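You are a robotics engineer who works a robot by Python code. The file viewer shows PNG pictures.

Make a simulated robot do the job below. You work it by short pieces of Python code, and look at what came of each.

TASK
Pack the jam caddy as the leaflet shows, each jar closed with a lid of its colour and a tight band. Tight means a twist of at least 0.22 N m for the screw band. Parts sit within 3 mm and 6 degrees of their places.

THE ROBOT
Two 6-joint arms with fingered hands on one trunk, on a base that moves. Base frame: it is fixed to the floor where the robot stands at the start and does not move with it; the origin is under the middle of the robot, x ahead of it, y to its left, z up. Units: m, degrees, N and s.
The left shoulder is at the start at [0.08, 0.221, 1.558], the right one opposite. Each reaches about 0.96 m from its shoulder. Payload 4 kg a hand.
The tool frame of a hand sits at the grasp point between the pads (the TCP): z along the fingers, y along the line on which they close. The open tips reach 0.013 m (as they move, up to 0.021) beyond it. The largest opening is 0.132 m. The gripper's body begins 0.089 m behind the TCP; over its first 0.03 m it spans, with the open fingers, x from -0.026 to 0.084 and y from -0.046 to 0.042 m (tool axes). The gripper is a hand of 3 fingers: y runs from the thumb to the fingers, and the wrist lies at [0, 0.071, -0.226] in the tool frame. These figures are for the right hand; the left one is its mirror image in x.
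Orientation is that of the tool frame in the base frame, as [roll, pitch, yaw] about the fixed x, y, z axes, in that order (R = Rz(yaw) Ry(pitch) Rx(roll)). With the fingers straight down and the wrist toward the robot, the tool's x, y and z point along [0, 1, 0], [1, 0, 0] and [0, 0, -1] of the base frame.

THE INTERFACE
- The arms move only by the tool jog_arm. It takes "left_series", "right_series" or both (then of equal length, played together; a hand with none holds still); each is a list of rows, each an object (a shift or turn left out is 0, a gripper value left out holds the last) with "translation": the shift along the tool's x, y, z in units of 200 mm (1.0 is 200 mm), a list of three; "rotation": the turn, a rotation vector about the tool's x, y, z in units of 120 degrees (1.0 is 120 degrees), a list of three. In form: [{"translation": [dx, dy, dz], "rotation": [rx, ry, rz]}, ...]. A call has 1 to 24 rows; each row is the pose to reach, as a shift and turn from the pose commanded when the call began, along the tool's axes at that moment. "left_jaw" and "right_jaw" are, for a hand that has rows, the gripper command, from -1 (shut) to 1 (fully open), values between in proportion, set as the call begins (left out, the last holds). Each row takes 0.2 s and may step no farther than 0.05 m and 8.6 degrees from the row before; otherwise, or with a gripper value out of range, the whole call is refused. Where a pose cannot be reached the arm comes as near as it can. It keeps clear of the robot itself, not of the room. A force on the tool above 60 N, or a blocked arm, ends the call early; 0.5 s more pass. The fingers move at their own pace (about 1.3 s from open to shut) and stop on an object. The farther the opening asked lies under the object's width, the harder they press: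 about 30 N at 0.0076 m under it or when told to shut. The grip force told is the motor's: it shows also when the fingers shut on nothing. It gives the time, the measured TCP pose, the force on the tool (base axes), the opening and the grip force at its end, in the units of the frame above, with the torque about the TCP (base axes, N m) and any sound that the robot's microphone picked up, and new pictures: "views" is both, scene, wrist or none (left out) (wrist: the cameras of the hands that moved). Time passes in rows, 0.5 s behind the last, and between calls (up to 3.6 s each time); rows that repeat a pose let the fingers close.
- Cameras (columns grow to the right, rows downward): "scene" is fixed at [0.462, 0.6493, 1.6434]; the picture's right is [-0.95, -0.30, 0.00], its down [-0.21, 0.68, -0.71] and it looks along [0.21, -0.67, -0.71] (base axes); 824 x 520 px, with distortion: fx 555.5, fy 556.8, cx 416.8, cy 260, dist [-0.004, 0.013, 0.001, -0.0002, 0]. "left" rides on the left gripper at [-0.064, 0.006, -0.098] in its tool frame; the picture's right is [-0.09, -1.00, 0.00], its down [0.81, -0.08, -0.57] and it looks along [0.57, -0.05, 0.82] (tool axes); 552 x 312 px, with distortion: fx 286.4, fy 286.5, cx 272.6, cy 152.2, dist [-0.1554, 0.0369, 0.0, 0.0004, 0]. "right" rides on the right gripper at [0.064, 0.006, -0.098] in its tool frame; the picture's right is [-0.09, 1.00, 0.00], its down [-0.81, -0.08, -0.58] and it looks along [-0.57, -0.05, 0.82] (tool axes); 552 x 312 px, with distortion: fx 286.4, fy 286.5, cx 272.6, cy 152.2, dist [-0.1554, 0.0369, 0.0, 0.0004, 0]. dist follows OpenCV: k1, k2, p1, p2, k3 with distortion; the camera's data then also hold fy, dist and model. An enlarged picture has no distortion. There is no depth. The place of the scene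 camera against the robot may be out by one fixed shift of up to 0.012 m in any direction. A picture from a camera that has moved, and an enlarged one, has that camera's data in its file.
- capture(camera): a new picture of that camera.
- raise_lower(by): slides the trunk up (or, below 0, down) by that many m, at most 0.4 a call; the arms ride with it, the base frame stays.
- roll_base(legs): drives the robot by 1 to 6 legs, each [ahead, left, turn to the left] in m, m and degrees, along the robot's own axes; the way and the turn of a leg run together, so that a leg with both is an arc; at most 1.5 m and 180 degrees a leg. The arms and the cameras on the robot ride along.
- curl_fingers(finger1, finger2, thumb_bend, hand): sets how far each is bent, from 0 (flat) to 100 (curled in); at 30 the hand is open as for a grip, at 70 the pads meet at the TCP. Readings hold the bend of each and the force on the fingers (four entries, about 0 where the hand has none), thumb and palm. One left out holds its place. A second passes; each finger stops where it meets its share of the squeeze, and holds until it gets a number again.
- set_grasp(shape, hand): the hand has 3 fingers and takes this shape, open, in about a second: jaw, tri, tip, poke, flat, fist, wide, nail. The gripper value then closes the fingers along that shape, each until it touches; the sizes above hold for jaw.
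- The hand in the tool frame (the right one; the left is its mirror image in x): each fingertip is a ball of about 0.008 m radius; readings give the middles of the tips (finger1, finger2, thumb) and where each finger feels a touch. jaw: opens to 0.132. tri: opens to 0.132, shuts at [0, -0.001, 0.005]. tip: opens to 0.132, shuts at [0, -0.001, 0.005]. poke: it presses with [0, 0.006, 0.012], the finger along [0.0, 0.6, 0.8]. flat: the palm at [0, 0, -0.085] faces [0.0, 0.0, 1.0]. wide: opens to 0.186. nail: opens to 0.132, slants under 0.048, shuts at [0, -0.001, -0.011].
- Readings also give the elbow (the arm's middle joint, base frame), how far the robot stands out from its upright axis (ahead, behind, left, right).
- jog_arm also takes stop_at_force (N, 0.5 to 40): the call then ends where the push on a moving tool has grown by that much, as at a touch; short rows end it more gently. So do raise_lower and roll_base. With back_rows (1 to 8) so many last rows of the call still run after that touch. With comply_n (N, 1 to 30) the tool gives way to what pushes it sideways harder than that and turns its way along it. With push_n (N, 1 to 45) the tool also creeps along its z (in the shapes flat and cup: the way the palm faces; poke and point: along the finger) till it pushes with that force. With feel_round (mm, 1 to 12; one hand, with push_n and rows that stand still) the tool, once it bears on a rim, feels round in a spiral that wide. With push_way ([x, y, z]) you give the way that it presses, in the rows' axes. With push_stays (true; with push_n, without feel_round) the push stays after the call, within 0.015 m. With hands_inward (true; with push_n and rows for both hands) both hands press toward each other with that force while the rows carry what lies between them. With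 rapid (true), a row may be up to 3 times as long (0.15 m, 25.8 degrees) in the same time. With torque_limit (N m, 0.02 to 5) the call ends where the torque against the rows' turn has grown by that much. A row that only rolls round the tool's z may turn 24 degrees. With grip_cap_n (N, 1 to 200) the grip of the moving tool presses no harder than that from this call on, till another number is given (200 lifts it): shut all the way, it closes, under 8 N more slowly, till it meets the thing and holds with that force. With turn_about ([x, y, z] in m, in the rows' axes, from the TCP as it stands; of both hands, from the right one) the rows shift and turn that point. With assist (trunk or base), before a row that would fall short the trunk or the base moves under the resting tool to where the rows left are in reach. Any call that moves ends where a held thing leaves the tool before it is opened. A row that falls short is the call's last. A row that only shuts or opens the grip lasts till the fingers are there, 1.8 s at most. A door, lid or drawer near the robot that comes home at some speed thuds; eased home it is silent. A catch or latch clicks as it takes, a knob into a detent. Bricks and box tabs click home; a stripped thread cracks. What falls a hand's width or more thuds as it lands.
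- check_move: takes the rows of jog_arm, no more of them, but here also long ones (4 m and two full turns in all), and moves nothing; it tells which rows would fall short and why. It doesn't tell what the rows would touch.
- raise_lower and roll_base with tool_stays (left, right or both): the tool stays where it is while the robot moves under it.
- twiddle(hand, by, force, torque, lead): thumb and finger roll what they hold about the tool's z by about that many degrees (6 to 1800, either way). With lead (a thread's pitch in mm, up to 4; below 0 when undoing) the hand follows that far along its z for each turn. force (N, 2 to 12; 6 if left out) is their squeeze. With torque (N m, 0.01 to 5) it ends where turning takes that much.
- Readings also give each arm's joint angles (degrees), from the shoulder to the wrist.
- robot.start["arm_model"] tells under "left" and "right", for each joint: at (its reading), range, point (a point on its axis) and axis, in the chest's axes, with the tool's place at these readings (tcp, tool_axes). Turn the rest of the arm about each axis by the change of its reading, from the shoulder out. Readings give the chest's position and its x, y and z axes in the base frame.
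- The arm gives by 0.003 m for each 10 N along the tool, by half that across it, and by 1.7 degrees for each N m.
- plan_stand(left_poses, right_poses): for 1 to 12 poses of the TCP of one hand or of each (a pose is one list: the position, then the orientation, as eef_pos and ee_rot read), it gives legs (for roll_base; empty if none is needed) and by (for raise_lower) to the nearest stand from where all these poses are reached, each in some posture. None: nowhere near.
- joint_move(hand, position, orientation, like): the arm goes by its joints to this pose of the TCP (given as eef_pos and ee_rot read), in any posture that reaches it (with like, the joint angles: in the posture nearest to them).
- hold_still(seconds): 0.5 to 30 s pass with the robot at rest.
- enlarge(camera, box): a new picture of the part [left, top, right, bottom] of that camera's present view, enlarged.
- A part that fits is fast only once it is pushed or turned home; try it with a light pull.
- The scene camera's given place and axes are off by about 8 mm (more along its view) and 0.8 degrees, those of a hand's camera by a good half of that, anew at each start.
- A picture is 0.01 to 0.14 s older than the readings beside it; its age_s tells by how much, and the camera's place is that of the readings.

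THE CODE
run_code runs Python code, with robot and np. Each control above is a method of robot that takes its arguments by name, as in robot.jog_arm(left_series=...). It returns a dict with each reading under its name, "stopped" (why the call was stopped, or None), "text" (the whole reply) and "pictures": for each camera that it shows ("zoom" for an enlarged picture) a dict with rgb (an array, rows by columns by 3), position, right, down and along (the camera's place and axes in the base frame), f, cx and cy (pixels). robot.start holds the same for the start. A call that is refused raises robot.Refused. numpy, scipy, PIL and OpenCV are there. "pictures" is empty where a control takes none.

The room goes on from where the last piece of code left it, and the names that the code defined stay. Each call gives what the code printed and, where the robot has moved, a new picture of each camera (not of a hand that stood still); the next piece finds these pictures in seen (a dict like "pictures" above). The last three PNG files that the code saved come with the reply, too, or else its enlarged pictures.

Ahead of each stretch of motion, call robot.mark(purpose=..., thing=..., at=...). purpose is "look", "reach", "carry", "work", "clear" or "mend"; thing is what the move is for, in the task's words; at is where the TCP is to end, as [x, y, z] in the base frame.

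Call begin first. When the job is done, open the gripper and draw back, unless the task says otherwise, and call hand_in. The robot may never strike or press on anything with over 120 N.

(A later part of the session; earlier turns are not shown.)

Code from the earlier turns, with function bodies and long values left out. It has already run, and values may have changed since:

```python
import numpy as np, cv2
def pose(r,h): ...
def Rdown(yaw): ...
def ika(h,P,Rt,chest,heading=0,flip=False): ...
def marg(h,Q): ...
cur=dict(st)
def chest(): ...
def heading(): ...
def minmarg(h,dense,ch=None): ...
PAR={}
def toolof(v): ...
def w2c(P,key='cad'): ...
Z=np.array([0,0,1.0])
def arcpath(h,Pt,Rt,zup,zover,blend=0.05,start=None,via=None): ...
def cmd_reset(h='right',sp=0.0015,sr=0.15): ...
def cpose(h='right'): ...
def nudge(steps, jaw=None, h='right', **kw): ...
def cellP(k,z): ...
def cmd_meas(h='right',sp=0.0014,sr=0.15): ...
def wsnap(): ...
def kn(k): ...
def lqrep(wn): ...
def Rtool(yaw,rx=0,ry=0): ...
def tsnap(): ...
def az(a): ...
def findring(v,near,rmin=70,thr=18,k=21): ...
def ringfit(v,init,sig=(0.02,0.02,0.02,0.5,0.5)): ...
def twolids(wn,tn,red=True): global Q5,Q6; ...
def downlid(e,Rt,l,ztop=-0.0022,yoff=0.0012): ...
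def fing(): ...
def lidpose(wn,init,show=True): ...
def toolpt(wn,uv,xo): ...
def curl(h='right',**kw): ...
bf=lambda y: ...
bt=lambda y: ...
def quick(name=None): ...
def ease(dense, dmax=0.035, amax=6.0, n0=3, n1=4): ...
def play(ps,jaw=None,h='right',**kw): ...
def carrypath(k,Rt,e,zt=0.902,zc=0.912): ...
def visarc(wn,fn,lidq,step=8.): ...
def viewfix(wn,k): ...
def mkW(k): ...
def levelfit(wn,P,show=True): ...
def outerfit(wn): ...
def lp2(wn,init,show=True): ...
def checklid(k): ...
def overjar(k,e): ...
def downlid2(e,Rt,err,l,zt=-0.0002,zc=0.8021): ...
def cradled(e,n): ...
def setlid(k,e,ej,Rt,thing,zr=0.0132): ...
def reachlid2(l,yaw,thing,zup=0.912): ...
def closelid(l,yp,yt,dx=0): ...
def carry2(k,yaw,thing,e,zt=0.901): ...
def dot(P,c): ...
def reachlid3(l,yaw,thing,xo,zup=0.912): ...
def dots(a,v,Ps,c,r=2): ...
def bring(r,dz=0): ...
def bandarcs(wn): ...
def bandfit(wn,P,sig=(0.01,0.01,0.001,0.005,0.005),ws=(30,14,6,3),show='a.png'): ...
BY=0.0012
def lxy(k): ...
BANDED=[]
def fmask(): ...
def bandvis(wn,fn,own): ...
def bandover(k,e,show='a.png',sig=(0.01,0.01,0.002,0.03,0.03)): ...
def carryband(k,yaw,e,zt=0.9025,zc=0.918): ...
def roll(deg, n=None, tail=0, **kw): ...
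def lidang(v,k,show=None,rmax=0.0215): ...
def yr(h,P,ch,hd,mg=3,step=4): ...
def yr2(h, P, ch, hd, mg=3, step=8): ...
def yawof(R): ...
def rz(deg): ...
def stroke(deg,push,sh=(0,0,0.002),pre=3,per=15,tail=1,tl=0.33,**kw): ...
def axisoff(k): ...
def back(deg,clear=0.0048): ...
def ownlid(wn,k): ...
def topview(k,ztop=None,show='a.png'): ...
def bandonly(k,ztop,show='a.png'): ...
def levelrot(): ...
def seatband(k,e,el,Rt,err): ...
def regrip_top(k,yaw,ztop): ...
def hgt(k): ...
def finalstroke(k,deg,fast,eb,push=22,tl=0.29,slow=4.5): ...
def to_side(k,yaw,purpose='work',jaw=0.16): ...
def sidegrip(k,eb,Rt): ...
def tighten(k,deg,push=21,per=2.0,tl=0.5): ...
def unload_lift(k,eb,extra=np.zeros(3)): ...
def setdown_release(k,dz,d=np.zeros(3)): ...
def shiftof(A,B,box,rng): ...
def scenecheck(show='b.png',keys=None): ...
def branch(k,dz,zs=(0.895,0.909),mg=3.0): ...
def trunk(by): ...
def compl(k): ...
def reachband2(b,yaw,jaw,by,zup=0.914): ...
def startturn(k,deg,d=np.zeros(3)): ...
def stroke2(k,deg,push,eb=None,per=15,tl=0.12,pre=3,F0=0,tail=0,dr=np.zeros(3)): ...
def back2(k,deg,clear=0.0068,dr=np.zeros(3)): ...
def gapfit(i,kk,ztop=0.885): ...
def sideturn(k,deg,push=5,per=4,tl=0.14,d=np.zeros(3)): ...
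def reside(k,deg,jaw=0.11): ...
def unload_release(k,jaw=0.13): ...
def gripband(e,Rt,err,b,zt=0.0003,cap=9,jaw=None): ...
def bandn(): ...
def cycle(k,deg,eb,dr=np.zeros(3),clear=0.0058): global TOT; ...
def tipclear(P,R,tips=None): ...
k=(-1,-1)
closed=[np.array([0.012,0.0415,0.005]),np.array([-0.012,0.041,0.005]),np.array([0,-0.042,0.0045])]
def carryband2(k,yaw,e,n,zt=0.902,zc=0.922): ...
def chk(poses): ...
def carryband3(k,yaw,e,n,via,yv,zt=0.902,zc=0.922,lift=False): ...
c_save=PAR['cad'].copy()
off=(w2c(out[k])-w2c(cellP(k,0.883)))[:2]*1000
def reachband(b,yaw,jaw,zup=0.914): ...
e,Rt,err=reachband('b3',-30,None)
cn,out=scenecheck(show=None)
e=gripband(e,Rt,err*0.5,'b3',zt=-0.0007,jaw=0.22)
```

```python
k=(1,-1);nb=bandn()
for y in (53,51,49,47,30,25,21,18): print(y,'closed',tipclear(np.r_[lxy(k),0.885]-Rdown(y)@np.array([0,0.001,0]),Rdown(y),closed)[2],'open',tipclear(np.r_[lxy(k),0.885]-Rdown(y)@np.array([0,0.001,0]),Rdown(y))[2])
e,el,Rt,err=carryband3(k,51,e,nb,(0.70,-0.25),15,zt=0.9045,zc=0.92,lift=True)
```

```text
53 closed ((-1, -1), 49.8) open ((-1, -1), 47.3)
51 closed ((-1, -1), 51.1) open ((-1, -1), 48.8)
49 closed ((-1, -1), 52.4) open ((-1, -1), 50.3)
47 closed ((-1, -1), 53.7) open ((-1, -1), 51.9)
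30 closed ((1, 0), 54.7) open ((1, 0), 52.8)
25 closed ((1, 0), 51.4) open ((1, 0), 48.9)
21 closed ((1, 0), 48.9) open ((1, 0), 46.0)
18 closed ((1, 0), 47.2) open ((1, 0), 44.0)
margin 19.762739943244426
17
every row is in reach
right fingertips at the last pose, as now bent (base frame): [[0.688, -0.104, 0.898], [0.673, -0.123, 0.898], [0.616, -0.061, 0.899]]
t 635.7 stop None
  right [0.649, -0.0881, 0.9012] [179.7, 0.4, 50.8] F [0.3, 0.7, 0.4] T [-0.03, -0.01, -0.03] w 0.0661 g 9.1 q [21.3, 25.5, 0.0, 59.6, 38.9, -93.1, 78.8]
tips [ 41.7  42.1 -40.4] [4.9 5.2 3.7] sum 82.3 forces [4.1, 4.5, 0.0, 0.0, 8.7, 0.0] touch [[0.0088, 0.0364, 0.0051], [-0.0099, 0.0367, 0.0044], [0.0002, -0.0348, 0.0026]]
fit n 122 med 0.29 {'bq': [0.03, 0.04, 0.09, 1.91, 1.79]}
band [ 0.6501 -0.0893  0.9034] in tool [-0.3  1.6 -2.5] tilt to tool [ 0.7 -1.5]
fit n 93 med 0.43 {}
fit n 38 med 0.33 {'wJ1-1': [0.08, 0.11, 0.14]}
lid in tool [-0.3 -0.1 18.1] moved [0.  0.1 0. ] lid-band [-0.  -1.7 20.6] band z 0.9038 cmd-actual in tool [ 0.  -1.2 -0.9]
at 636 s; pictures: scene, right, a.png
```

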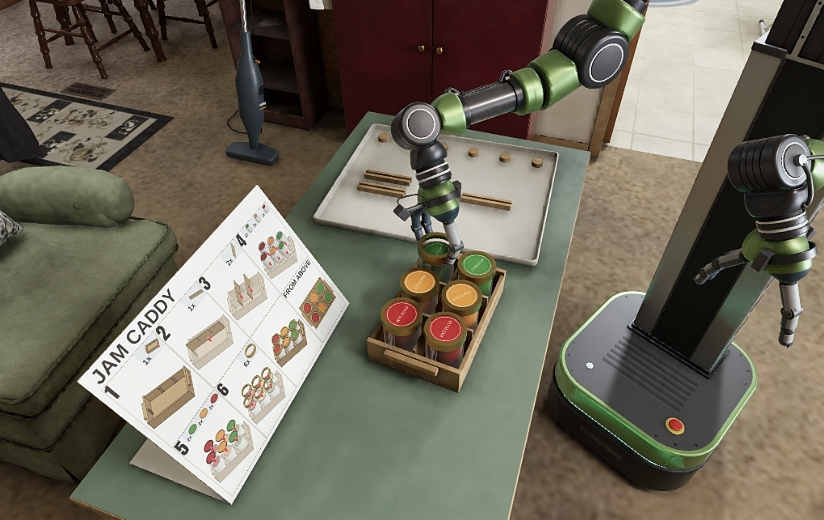

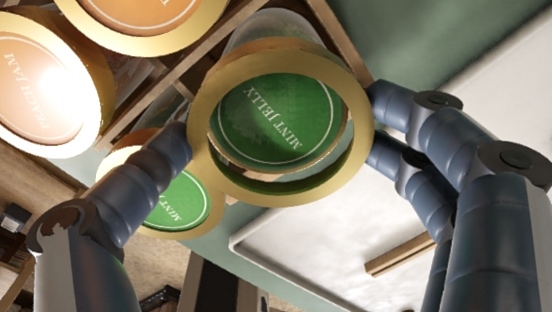

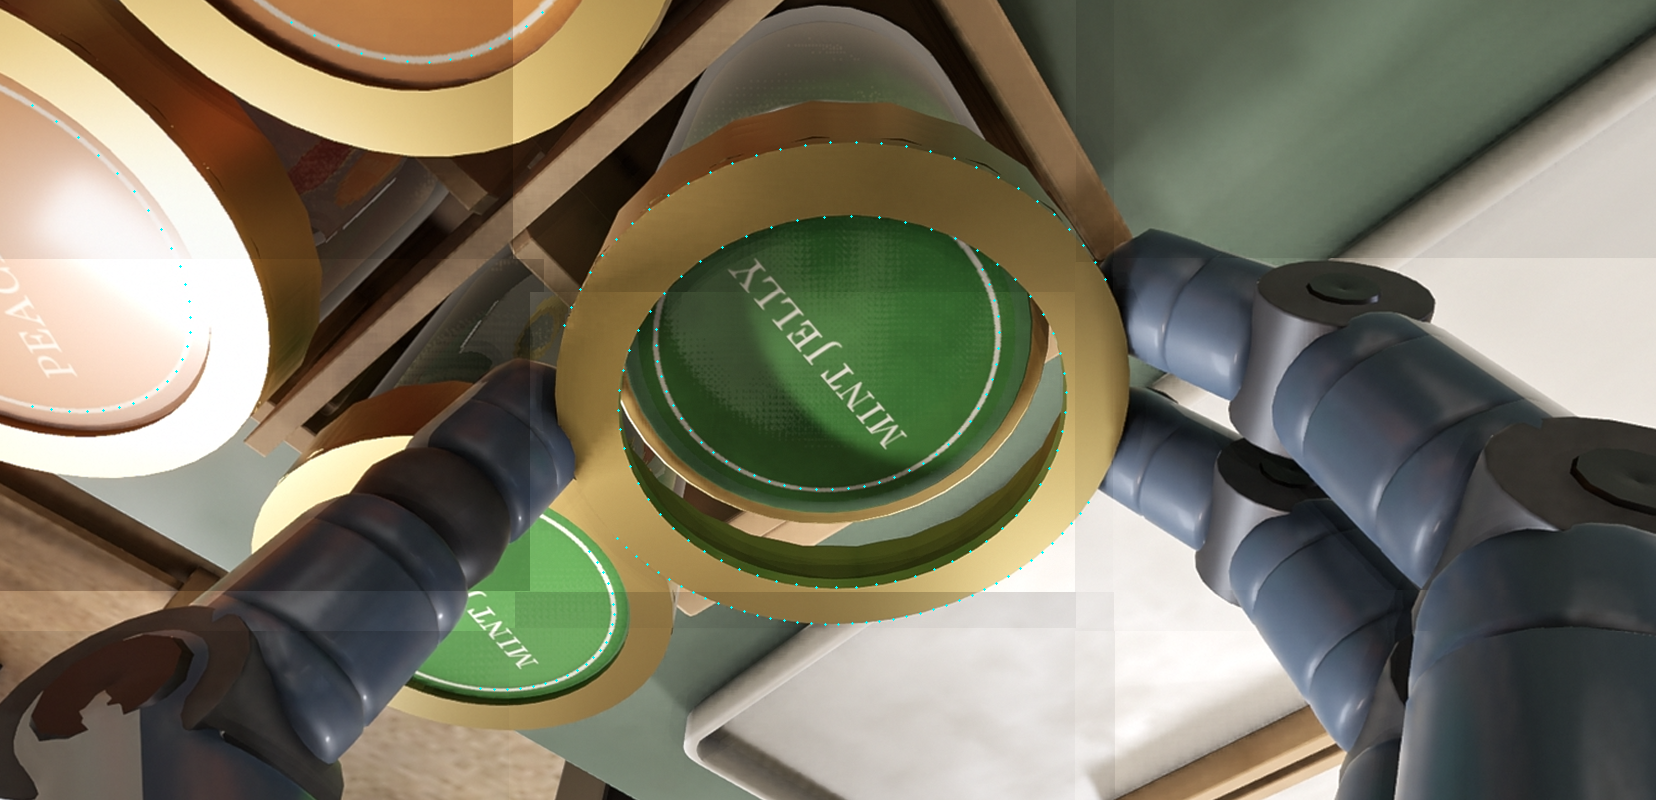

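```python
e,el,Rt,err=seatband(k,e,el,Rt,err*0.6);print(np.round(w2c(PAR['w'+kn(k)])*1000,1),np.round(w2c(PAR['bq'][:3])*1000,1),np.round(np.degrees(PAR['bq'][3:]),1))
```

```text
level by [-1.1  0.4 -0. ]
[-0.7  0.6  0. ]
t 637.8 stop stopped in row 7 (right hand): the force on the tool changed by as much as was asked; the commanded pose now lies on the row's line, as far along as the tool got
  right [0.6478, -0.0877, 0.8884] [179.1, 1.2, 50.7] F [-0.5, -0.6, 1.0] T [-0.01, 0.0, -0.03] w 0.0662 g 9.2 q [20.8, 26.9, 0.0, 55.4, 38.2, -91.2, 78.0]
    ["stopped in row 7 (right hand): the force on the tool changed by as much as was asked; the commanded pose now lies on the row's line, as far along as the tool got"]
tips [ 41.7  42.1 -40.4] [4.9 5.2 3.7] sum 82.3 forces [4.7, 4.9, 0.1, 0.0, 8.9, 0.1] touch [[0.0089, 0.0374, 0.005], [-0.0102, 0.037, 0.0055], [0.0002, -0.0347, 0.0028]]
fit n 124 med 0.28 {'bq': [0.04, 0.04, 0.09, 1.92, 1.83]}
band [ 0.6486 -0.0887  0.8917] in tool [-0.5  1.8 -2.8] tilt to tool [ 0.8 -1.4]
fit n 93 med 0.4 {}
fit n 38 med 0.27 {'wJ1-1': [0.07, 0.08, 0.11]}
lid in tool [-0.3  1.1  5.5] moved [0.1 0.2 0.1] lid-band [ 0.2 -0.7  8.3] band z 0.8916 cmd-actual in tool [-0.1  0.5  0.5]
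[ 40.4 -81.9 883.3] [ 40.9 -82.2 891.6] [ 0.1 -0.1]
at 638 s; pictures: scene, right, a.png
```

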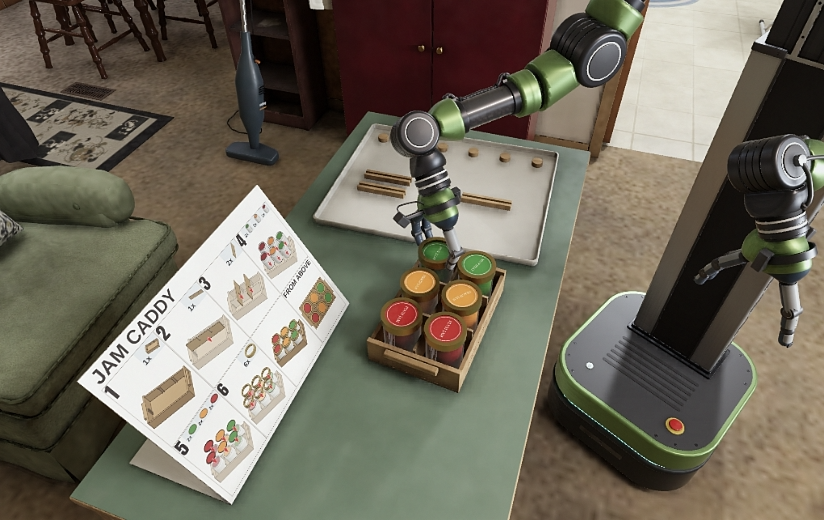

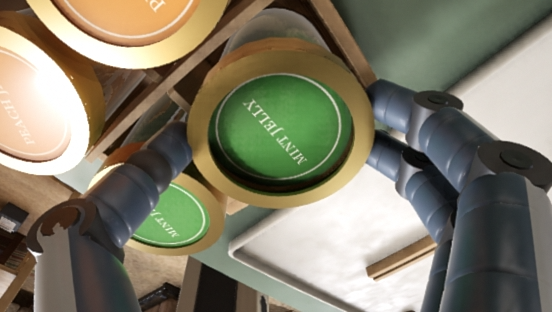

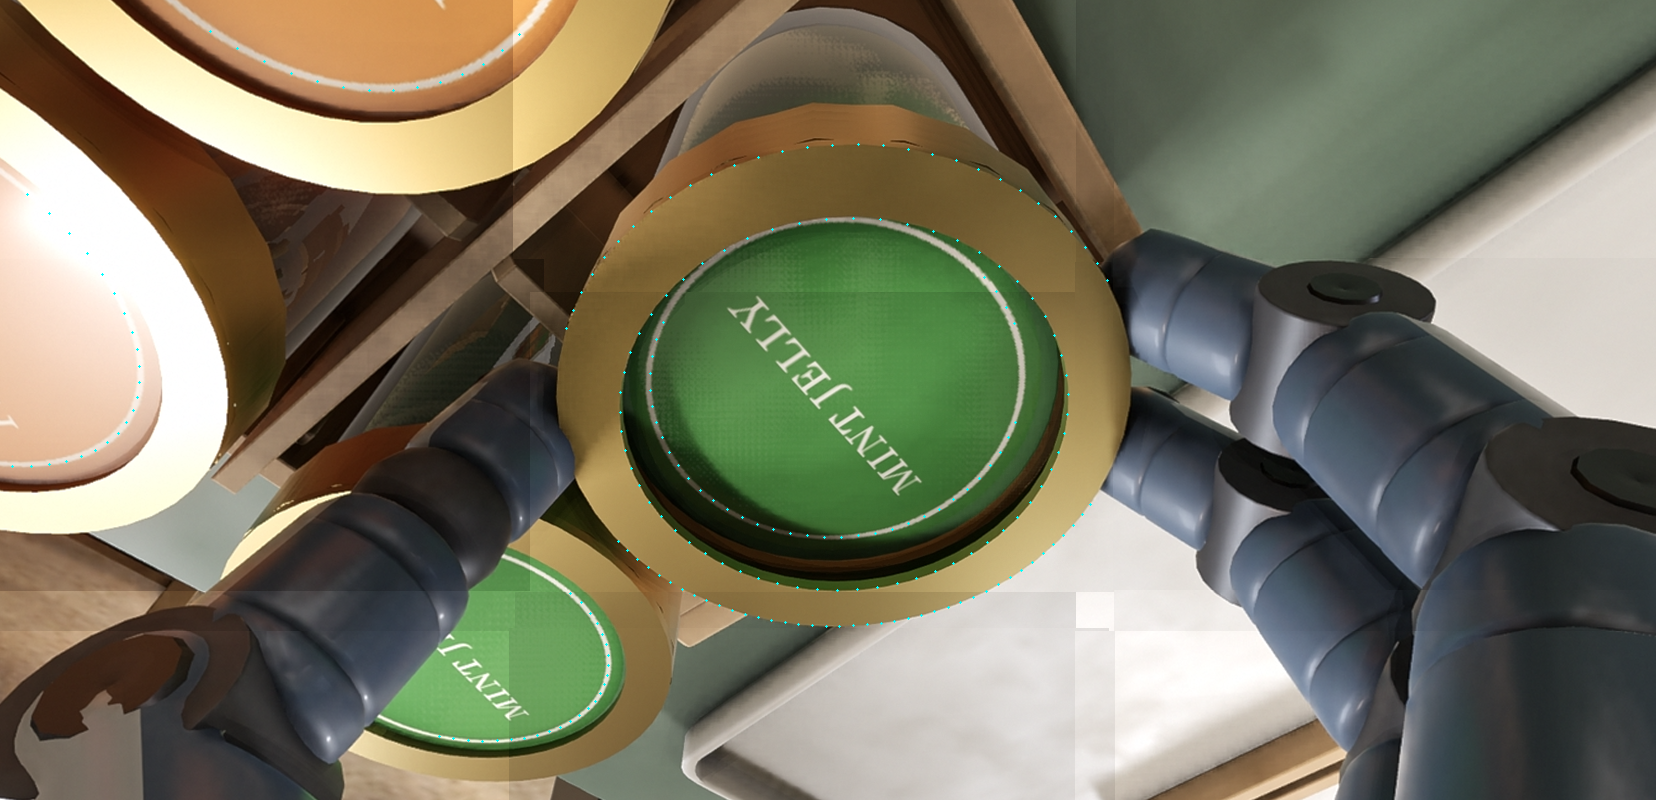

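```python
print(branch(k,0,zs=(0.892,0.909),mg=2.5))
d=-(rz(-25)@Rt-Rt)@np.r_[e[:2],0]+compl(k)*2.5;d[2]=0;print(d,compl(k))
r=startturn(k,25,d);fing();TOT=25
if not r['stopped']:
    e,el,Rt,err=bandover(k,e);print(np.round(w2c(PAR['bq'][:3])*1000,1),np.round(np.degrees(PAR['bq'][3:]),1))
    if np.linalg.norm(np.degrees(PAR['bq'][3:]))<1.2 and PAR['bq'][2]<0.892:
        r=regrip_top(k,114,0.891);fing()
        eb,Rt=topview(k,0.891);print(eb,hgt(k))
```

```text
(-34, 106, 140)
[0.0011 0.0007 0.    ] [0.0001 0.0002 0.0005]
t 639.1 stop None
  right [0.6476, -0.0857, 0.888] [179.2, 1.7, 26.2] F [0.3, -1.2, 4.3] T [-0.04, -0.01, 0.05] w 0.0662 g 9.0 q [21.0, 21.7, 0.0, 63.2, 39.1, -78.2, 98.9]
tips [ 41.7  42.3 -40.4] [4.9 4.5 3.7] sum 82.4 forces [5.0, 5.1, 0.0, 0.0, 8.6, 0.0] touch [[0.0092, 0.038, 0.0054], [-0.01, 0.0373, 0.0048], [0.0001, -0.0353, 0.0033]]
fit n 128 med 0.29 {'bq': [0.04, 0.03, 0.09, 1.72, 1.89]}
band [ 0.6484 -0.0877  0.8913] in tool [-0.5  1.9 -3.1] tilt to tool [ 0.9 -1.7]
fit n 136 med 0.71 {}
fit n 37 med 0.32 {'wJ1-1': [0.12, 0.04, 0.13]}
lid in tool [-0.1  0.9  4.5] moved [0.1 0.6 0.3] lid-band [ 0.4 -1.   7.6] band z 0.8912 cmd-actual in tool [-0.2 -0.2  0.1]
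[ 40.7 -82.1 891.2] [ 0.1 -0. ]
t 640.7 stop None
  right [0.6478, -0.0844, 0.9095] [179.2, 1.6, 29.7] F [-1.1, -0.5, 0.0] T [-0.05, 0.02, 0.03] w 0.073 g 0.0 q [21.0, 21.7, 0.0, 67.0, 39.0, -83.3, 98.5]
t 643.5 stop None
  right [0.649, -0.0885, 0.9069] [-180.0, 0.2, 114.1] F [0.8, -0.1, -0.2] T [-0.01, 0.04, -0.03] w 0.0575 g 0.0 q [16.7, 39.0, 0.0, 37.7, 14.3, -114.1, 22.2]
tips [ 37.3  37.  -38.2] [5.8 5.1 3.7] sum 75.4 forces [0.0, 0.0, 0.0, 0.0, 0.1, 0.0] touch 
fit n 119 med 0.3 {'bq': [0.03, 0.05, 0.13, 2.93, 2.47]}
band [ 0.6483 -0.0881  0.8907] in tool [ 1.4 -0.8 16.4] tilt to tool [-0.1 -0.1]
lid (u,v) [ 39.6 -81.1 883.2] moved [-0.8  0.3 -0.4] band over lid [ 0.3 -1.   7.5] tilt [-0.  -0.1] text 81.4
[ 0.0014 -0.0008  0.0164] 7.478171128028066
at 643 s; pictures: scene, right, a.png
```

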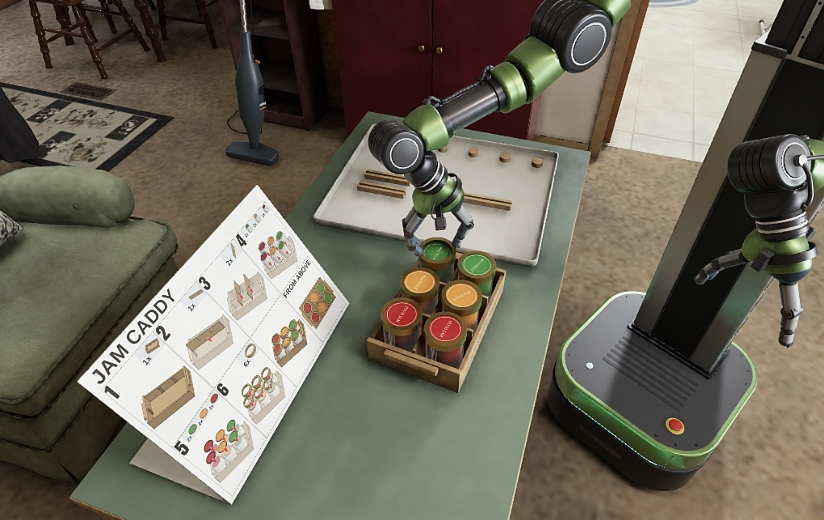

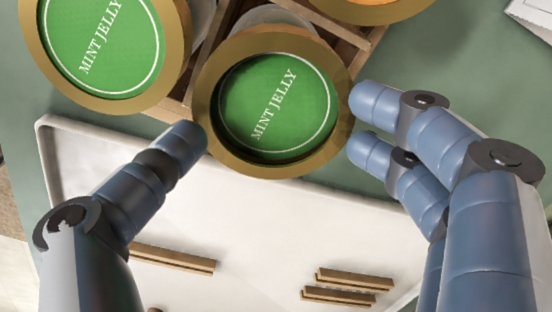

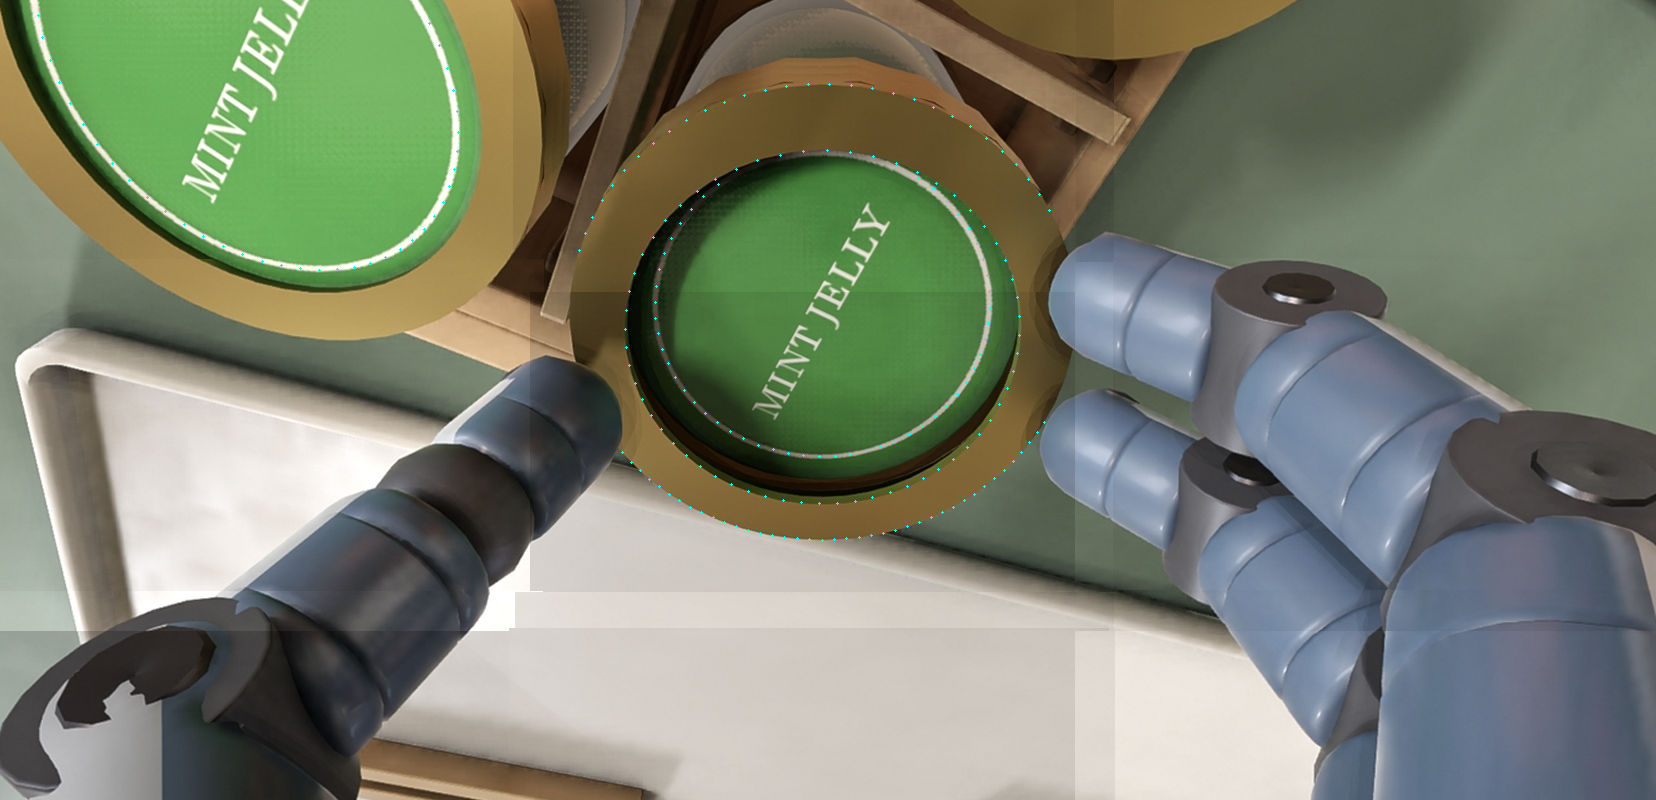

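```python
for y in (114,110,106,100,90,-25,-30,-32):
    print(y,[ (lambda Q:None if Q is None else (round(marg('right',Q),1),round(Q[3]),round(Q[5])))(ika('right',np.r_[lxy(k),z],Rdown(y),chest(),heading())[0]) for z in (0.89,0.897,0.907)])
t1=chk([(np.r_[lxy(k),0.893],Rdown(y)) for y in (114,110,100,90,60,20,-20,-31)]+[(np.r_[lxy(k),0.907],Rdown(y)) for y in (-31,20,60,90,100,107,114)]);print(t1)
if t1.startswith('every'):
    eb=cycle(k,144.5,eb*np.array([1.2,1.2,1]),np.array([0.0008,0.0002,0]))
```

```text
114 [(np.float64(8.2), 26, -107), (np.float64(5.4), 30, -110), (np.float64(2.2), 35, -113)]
110 [(np.float64(8.1), 28, -107), (np.float64(5.6), 32, -109), (np.float64(2.6), 36, -112)]
106 [(np.float64(8.2), 30, -107), (np.float64(5.9), 33, -109), (np.float64(3.1), 38, -112)]
100 [(np.float64(8.6), 33, -106), (np.float64(6.6), 36, -108), (np.float64(4.0), 40, -111)]
90 [(np.float64(10.1), 38, -105), (np.float64(8.4), 40, -107), (np.float64(6.2), 44, -109)]
-25 [(np.float64(17.9), 76, -52), (np.float64(17.5), 78, -53), (np.float64(16.9), 80, -55)]
-30 [(np.float64(10.7), 77, -51), (np.float64(10.4), 78, -52), (np.float64(10.0), 80, -53)]
-32 [(np.float64(7.8), 77, -50), (np.float64(7.5), 78, -51), (np.float64(7.1), 80, -53)]
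every row is in reach
right fingertips at the last pose, as now bent (base frame): [[0.677, -0.062, 0.902], [0.687, -0.084, 0.902], [0.614, -0.104, 0.902]]
t 646.7 stop None
  right [0.6478, -0.089, 0.9] [-179.8, -0.1, -30.1] F [-0.5, 0.2, 6.5] T [0.11, -0.02, 0.02] w 0.0579 g 0.1 q [15.7, 11.5, 0.0, 79.5, 11.5, -52.2, 161.9]
tips [ 37.3  37.  -38.2] [5.8 5.1 3.7] sum 75.4 forces [0.9, 1.2, 0.1, 0.0, 4.4, 0.1] touch [[0.0103, 0.0346, 0.0104], [-0.0112, 0.0336, 0.0108], [0.0005, -0.0367, 0.0127]]
end TCP - band [-0.5 -0.9  9.3]
t 649.4 stop None
  right [0.648, -0.0898, 0.9067] [-180.0, 0.1, 114.2] F [-0.6, 0.7, -0.1] T [0.01, 0.02, 0.01] w 0.0578 g 0.1 q [16.7, 38.6, 0.0, 38.2, 14.4, -114.2, 22.1]
fit n 120 med 0.32 {'bq': [0.03, 0.05, 0.13, 3.09, 2.45]}
band [ 0.6482 -0.0884  0.888 ] in tool [ 1.4  0.7 17.3] tilt to tool [ 0.  -0.1]
lid (u,v) [ 39.4 -81.3 882.6] moved [-0.2 -0.3 -0.6] band over lid [ 0.4 -1.1  5.4] tilt [0.  0.1] text 81.3
TOT 169.5 band moved [-0.16 -0.33 -2.71] band (u,v) [ 39.9 -82.4 888. ]
at 649 s; pictures: scene, a.png
```

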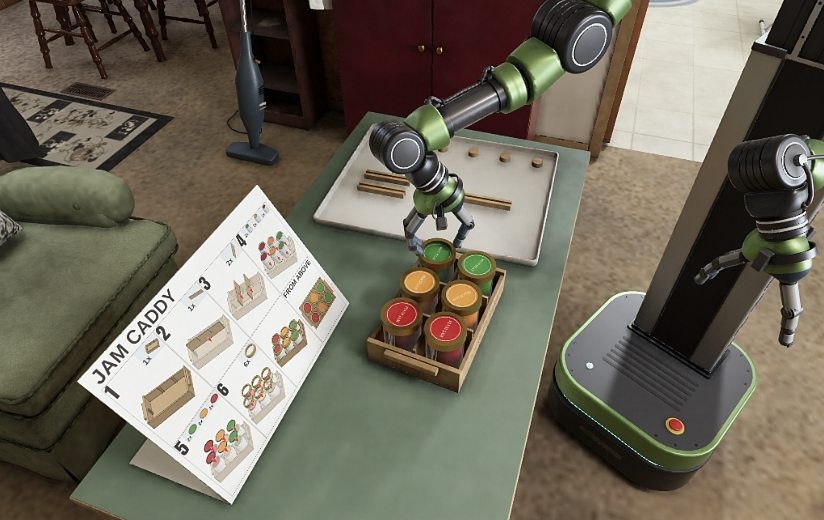

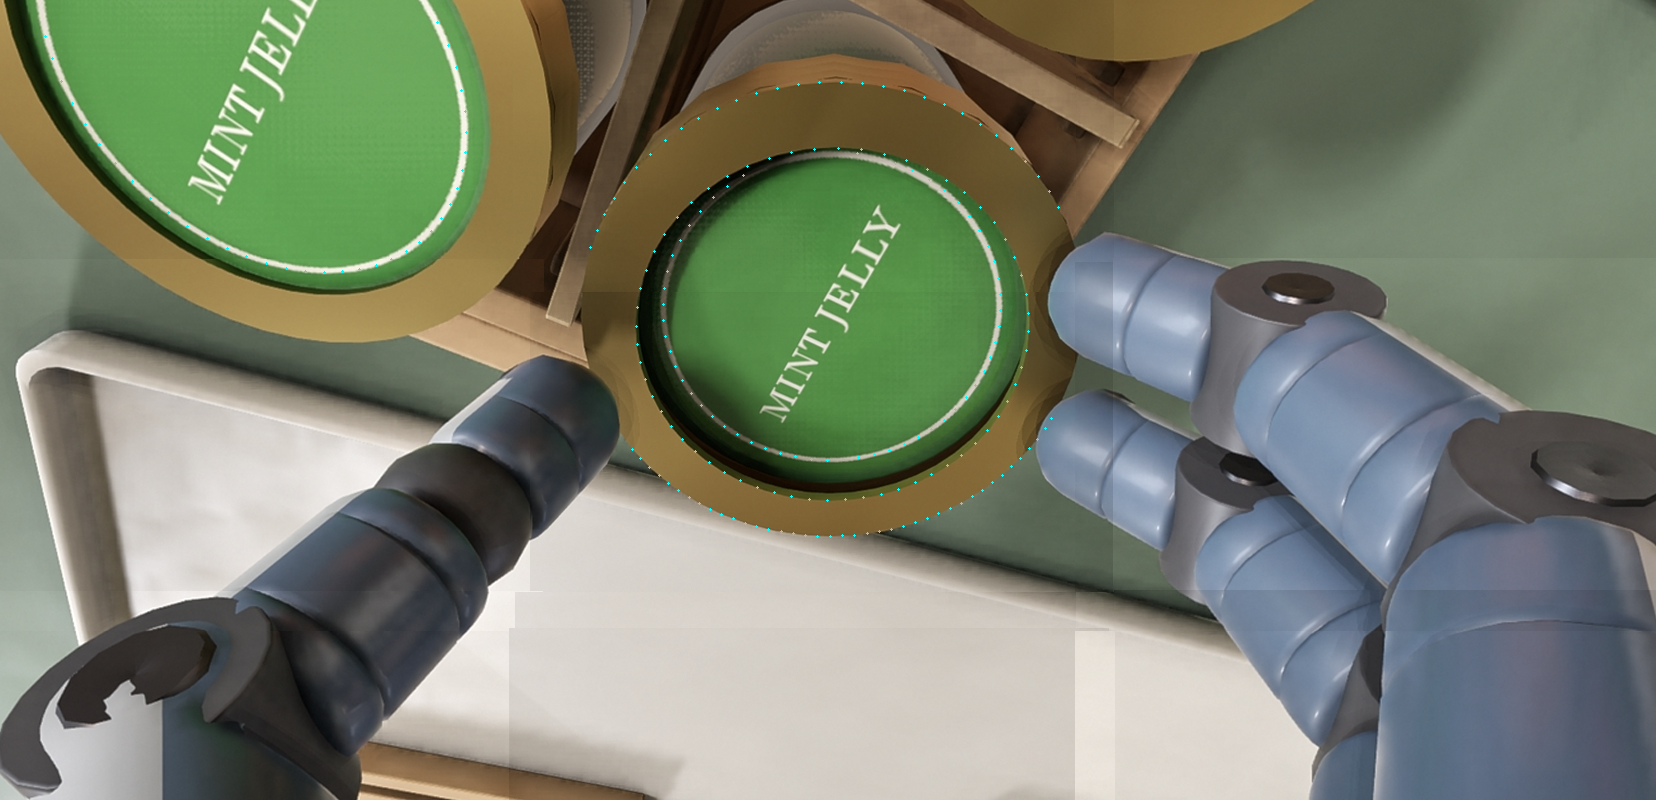

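```python
DR=np.array([0.0008,0.0004,0])
eb=cycle(k,144.5,eb,DR)
if eb is not None:
    r=stroke2(k,142,7,eb,pre=2,dr=DR);print(r['stopped']);TOT+=142
    eb,Rt=topview(k,0.8852);print(eb,hgt(k),TOT)
    if not r['stopped']:
        eb,Rt=to_side(k,48,jaw=0.15);print(eb,hgt(k));print(tipclear(PAR['bq'][:3]-Rt@np.array([0,0.001,0]),Rt))
```

```text
t 652.5 stop None
  right [0.6476, -0.0882, 0.8971] [-179.9, 0.0, -29.9] F [-0.4, -0.4, 4.3] T [-0.04, 0.01, 0.02] w 0.0589 g 0.1 q [15.7, 11.6, 0.0, 79.0, 11.5, -51.9, 161.8]
tips [ 37.3  38.1 -38.2] [5.8 4.7 3.7] sum 75.9 forces [1.6, 1.9, 0.0, 0.0, 2.2, 0.0] touch [[0.0099, 0.0349, 0.0101], [-0.0113, 0.0347, 0.011], [-0.001, -0.0358, 0.0111]]
end TCP - band [-0.6  0.2  9.1]
t 655.2 stop None
  right [0.6469, -0.0897, 0.903] [179.9, 0.1, 114.2] F [0.5, -1.5, -0.5] T [0.02, -0.02, -0.03] w 0.0574 g 0.1 q [16.6, 39.0, 0.0, 36.8, 14.3, -113.3, 21.9]
fit n 125 med 0.25 {'bq': [0.03, 0.04, 0.11, 2.6, 2.4]}
band [ 0.6482 -0.0884  0.8864] in tool [ 1.7  1.6 15.3] tilt to tool [ 0.  -0.2]
lid (u,v) [ 39.6 -81.5 882.6] moved [ 0.2 -0.2 -0. ] band over lid [ 0.2 -0.9  3.8] tilt [0.1 0.1] text 81.1
TOT 314.0 band moved [ 0.07  0.03 -1.63] band (u,v) [ 39.9 -82.3 886.4]
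t 658.3 stop None
  right [0.6475, -0.0886, 0.8959] [-179.7, 0.0, -27.9] F [0.1, 0.2, 5.0] T [0.06, -0.06, 0.04] w 0.0562 g 5.0 q [16.1, 11.5, 0.0, 78.9, 13.6, -52.0, 158.5]
tips [ 37.3  36.1 -36.3] [5.8 4.5 4.1] sum 73.0 forces [1.0, 1.4, 0.0, 0.0, 3.5, 0.1] touch [[0.0103, 0.034, 0.0116], [-0.0096, 0.0346, 0.0109], [0.0001, -0.0368, 0.0115]]
end TCP - band [-0.7 -0.2  9.5]
None
fit n 128 med 0.24 {'bq': [0.04, 0.03, 0.1, 2.12, 2.35]}
band [ 0.6487 -0.0883  0.885 ] in tool [ 0.7 -0.9 11. ] tilt to tool [-0.2  0.2]
lid (u,v) [ 40.1 -81.4 883.3] moved [0.5 0.1 0.7] band over lid [ 0.2 -0.8  1.8] tilt [0.2 0. ] text 81.1
[ 0.0007 -0.0009  0.011 ] 1.7536517157109577 456.0
t 659.6 stop stopped in row 3 (right hand): the held thing left the tool; the commanded pose is now the measured one
  right [0.6475, -0.0884, 0.903] [-180.0, 0.0, -27.8] F [-0.2, 0.1, 0.4] T [-0.03, -0.02, 0.01] w 0.0572 g 0.0 q [16.0, 11.5, 0.0, 79.9, 13.2, -53.2, 159.1]
    ['stopped in row 3 (right hand): the held thing left the tool; the commanded pose is now the measured one']
t 662.2 stop None
  right [0.6471, -0.0868, 0.8997] [-179.8, -0.2, 48.0] F [0.2, 0.6, 0.3] T [-0.01, 0.03, -0.03] w 0.0744 g 0.1 q [21.4, 24.6, 0.0, 60.8, 39.7, -91.3, 80.7]
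tips [ 45.8  44.7 -47.5] [4.3 5.4 4.2] sum 92.8 forces [0.0, 0.0, 0.1, 0.0, 0.0, 0.0] touch 
fit n 127 med 0.22 {'bq': [0.04, 0.04, 0.1, 2.39, 2.33]}
band [ 0.6486 -0.088   0.885 ] in tool [-0.1  1.2 14.6] tilt to tool [-0.   0.2]
lid (u,v) [ 39.4 -81.7 882.4] moved [-0.7 -0.2 -0.8] band over lid [ 0.8 -0.3  2.5] tilt [0.2 0. ] text 81.1
[-0.0001  0.0012  0.0146] 2.5487426170256455
[((1, 0), 107.0), ((-1, -1), 115.9), ((-1, -1), 51.1)]
at 662 s; pictures: scene, right, a.png
```

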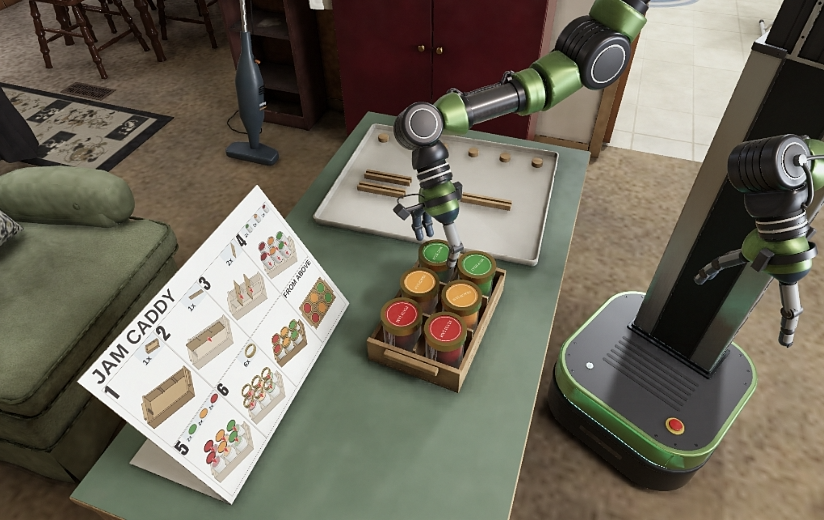

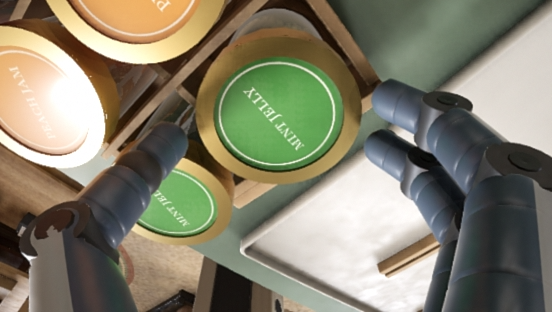

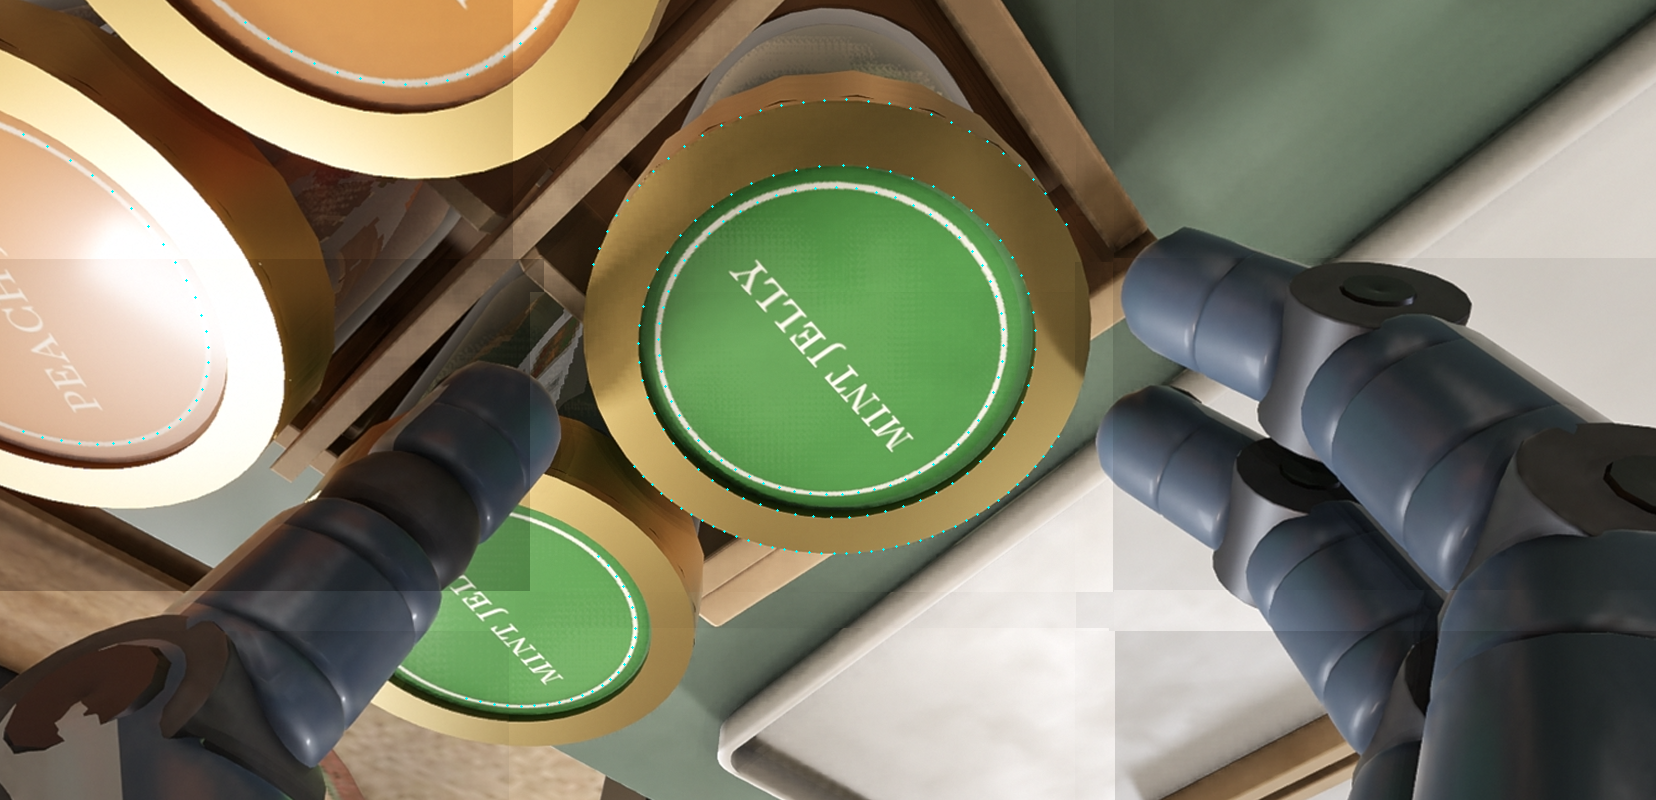

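```python
eb,Rt=sidegrip(k,eb,Rt);print(eb,hgt(k))
if eb is not None and abs(eb[0])<0.0025 and abs(eb[1])<0.003 and abs(eb[2])<0.0035:
    r=tighten(k,19);print(r['stopped']);TOT+=19
    eb,Rt=topview(k,0.8848);print(eb,hgt(k),np.round(w2c(PAR['bq'][:3])*1000,1))
```

```text
[-0.  0.  0.] 16.6
t 663.7 stop None
  right [0.6493, -0.0881, 0.8829] [-179.8, -0.1, 48.0] F [0.1, -0.3, 0.7] T [0.0, -0.02, -0.01] w 0.0744 g 0.0 q [21.6, 25.5, 0.0, 56.4, 39.7, -88.8, 78.5]
t 664.8 stop None
  right [0.6492, -0.0878, 0.884] [-179.9, -0.1, 47.9] F [-0.4, 0.7, 0.2] T [-0.04, -0.06, -0.03] w 0.065 g 24.9 q [21.5, 25.6, 0.0, 56.3, 39.6, -88.7, 78.5]
tips [ 41.   41.7 -41.9] [5.1 4.8 4.2] sum 83.2 forces [11.4, 11.4, 0.0, 0.0, 23.2, 0.0] touch [[0.0107, 0.0368, 0.0049], [-0.0106, 0.0366, 0.0048], [-0.0014, -0.0365, 0.0037]]
fit n 128 med 0.25 {'bq': [0.03, 0.03, 0.08, 1.82, 1.83]}
band [ 0.6489 -0.0884  0.8852] in tool [-1.1  0.8 -2.2] tilt to tool [ 0.2 -0.1]
lid (u,v) [ 39.7 -81.9 882.8] moved [ 0.3 -0.3  0.4] band over lid [ 0.8 -0.4  2.4] tilt [0.4 0.1] text 81.3
[-0.0011  0.0008 -0.0022] 2.392118746658678
guide [ 0.6 -0.3  0. ]
t 667.8 stop None
  right [0.6502, -0.0874, 0.8801] [179.7, -0.8, 29.6] F [3.0, 2.5, 19.2] T [-0.15, -0.1, 0.3] w 0.0643 g 24.7 q [21.4, 21.1, 0.0, 62.4, 39.9, -77.8, 93.5]
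tips [ 39.5  41.7 -42.1] [5.3 4.8 3.2] sum 82.7 forces [13.8, 13.8, 0.1, 0.1, 27.4, 0.0] touch [[0.0117, 0.0348, 0.0054], [-0.011, 0.0361, 0.0052], [-0.001, -0.0357, 0.003]]
None
fit n 125 med 0.27 {'bq': [0.04, 0.03, 0.08, 1.76, 1.84]}
band [ 0.6487 -0.0888  0.8848] in tool [-1.1  0.6 -5.1] tilt to tool [0.4 0.5]
lid (u,v) [ 40.3 -81.7 883.4] moved [0.5 0.1 0.6] band over lid [ 0.1 -0.9  1.4] tilt [ 0.3 -0.2] text 79.7
[-0.0011  0.0006 -0.0051] 1.4099109930942877 [ 40.5 -82.7 884.8]
at 668 s; pictures: scene, right, a.png
```

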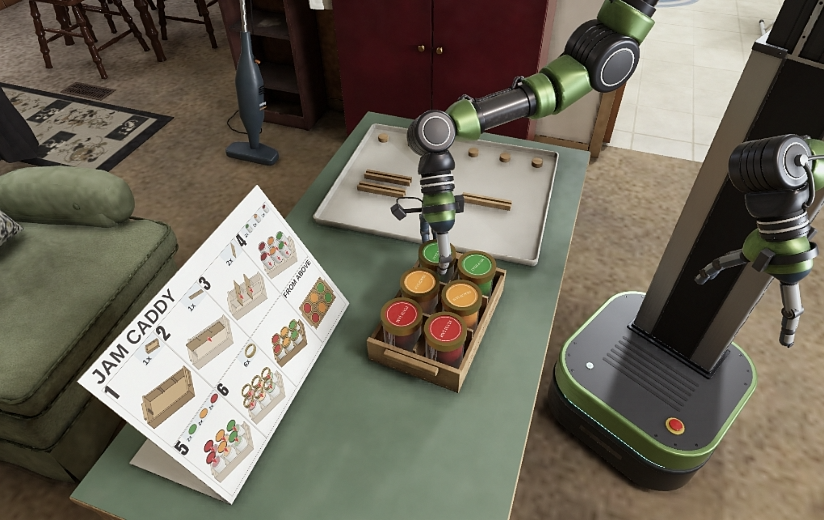

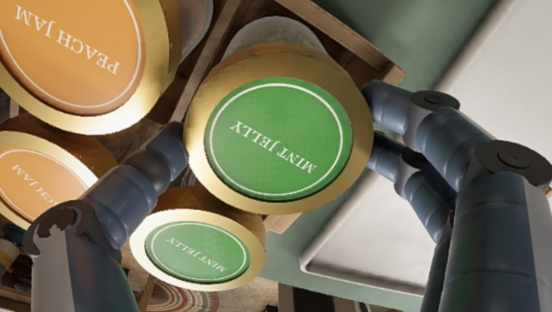

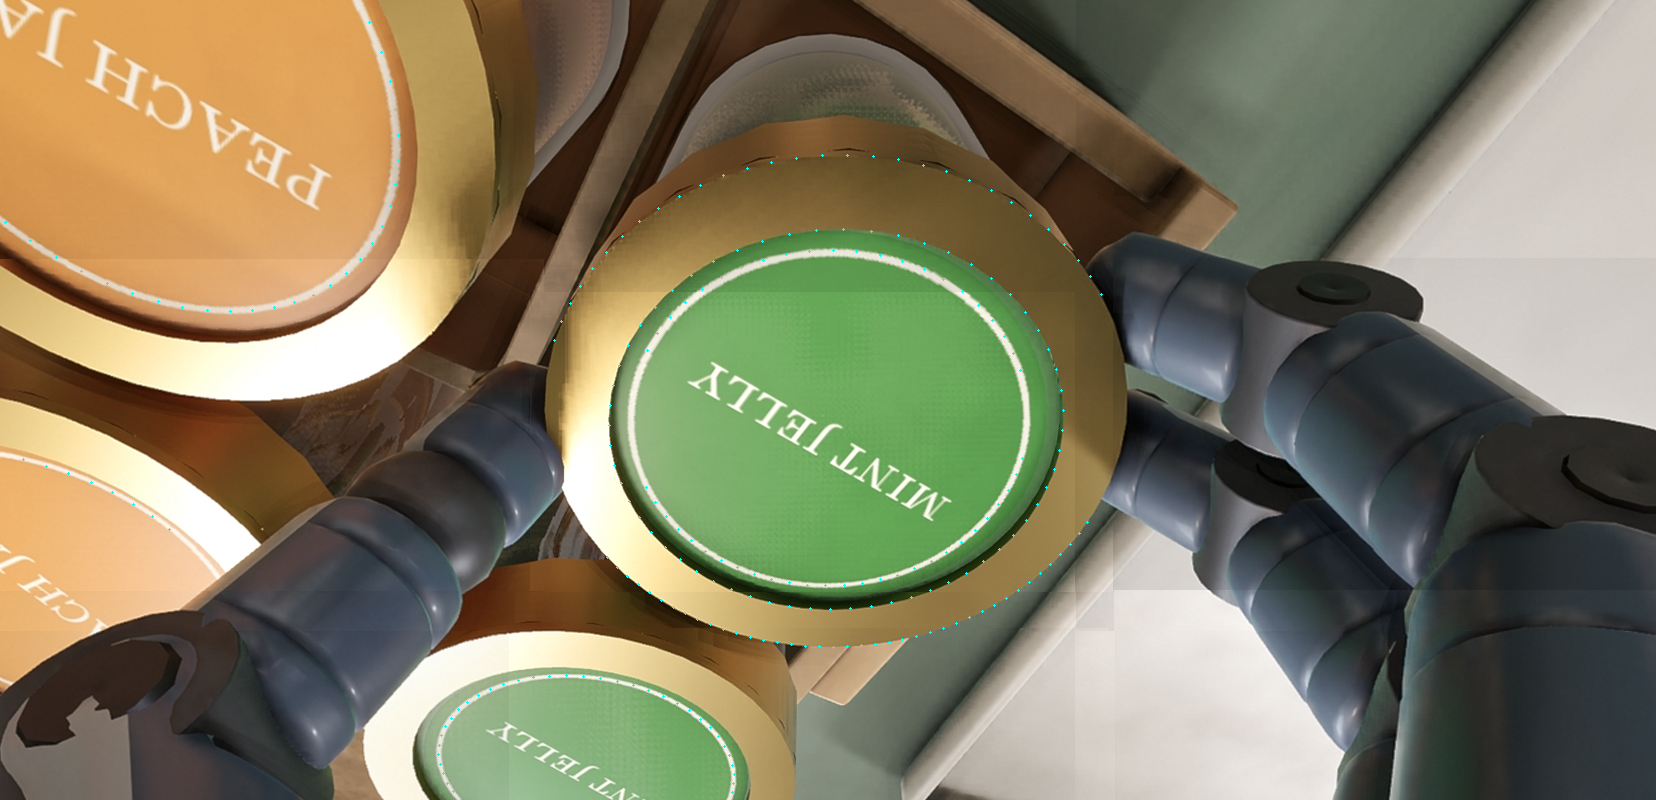

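```python
Fz=max(cur['right_force'][2],0);c=compl(k)*Fz+np.array([0.0008,0.0004,0]);P0,_=pose(cur,'right')
robot.mark(purpose='clear',thing='screw band',at=[float(x) for x in P0+Z*0.03])
nudge([c/3,c*2/3,c]);cmd_reset()
nudge([Z*0.0],jaw=0.15,grip_cap_n=9);fing()
eb,Rt=topview(k,0.8848);print(eb,np.round(w2c(PAR['bq'][:3])*1000,1))
BANDED.append(k);cmd_meas(sp=0.0008,sr=0.08)
cn,out=scenecheck(show='b.png');PAR['cad']=c_save.copy()
```

```text
t 668.7 stop None
  right [0.6503, -0.0871, 0.8806] [179.7, -0.2, 29.2] F [-0.9, 0.8, 4.8] T [-0.08, -0.08, 0.04] w 0.0643 g 24.8 q [21.4, 21.3, 0.0, 62.5, 39.9, -78.1, 94.2]
t 670.0 stop None
  right [0.6506, -0.0868, 0.8807] [179.7, -0.2, 29.2] F [-0.1, 0.6, 0.7] T [0.0, -0.01, -0.01] w 0.0729 g 0.0 q [21.4, 21.3, 0.0, 62.6, 39.8, -78.2, 94.3]
tips [ 44.   46.5 -47. ] [4.7 4.9 2.9] sum 92.2 forces [0.1, 0.0, 0.1, 0.0, 0.0, 0.0] touch 
fit n 126 med 0.26 {'bq': [0.04, 0.03, 0.08, 1.72, 1.82]}
band [ 0.6497 -0.0885  0.885 ] in tool [-1.5  0.7 -4.2] tilt to tool [ 0.5 -0.1]
lid (u,v) [ 41.2 -81.4 883.5] moved [0.9 0.2 0.1] band over lid [ 0.1 -0.9  1.5] tilt [ 0.3 -0.2] text 78.5
[-0.0015  0.0007 -0.0042] [ 41.4 -82.3 885. ]
caddy 6 [ 1.3984  0.4999 -0.0667] 0.21
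caddy moved [-0.43  0.23 -0.19]
(1, 1) n 60 lid off place (u,v) [-1.1 -0. ] hand cam [-0.7 -0.4]
(-1, 1) n 60 lid off place (u,v) [-0.5 -0.6] hand cam [ 1.1 -0.7]
(1, 0) n 60 lid off place (u,v) [0.  0.6] hand cam [0.6 0.3]
(-1, 0) n 60 lid off place (u,v) [-0.   1.1] hand cam [0.7 0.7]
(1, -1) n 35 lid off place (u,v) [-0.4  0.8] hand cam [0.7 1. ]
(-1, -1) n 60 lid off place (u,v) [-0.2 -0.1] hand cam [ 0.7 -0.2]
at 670 s; pictures: scene, right, a.png, b.png
```

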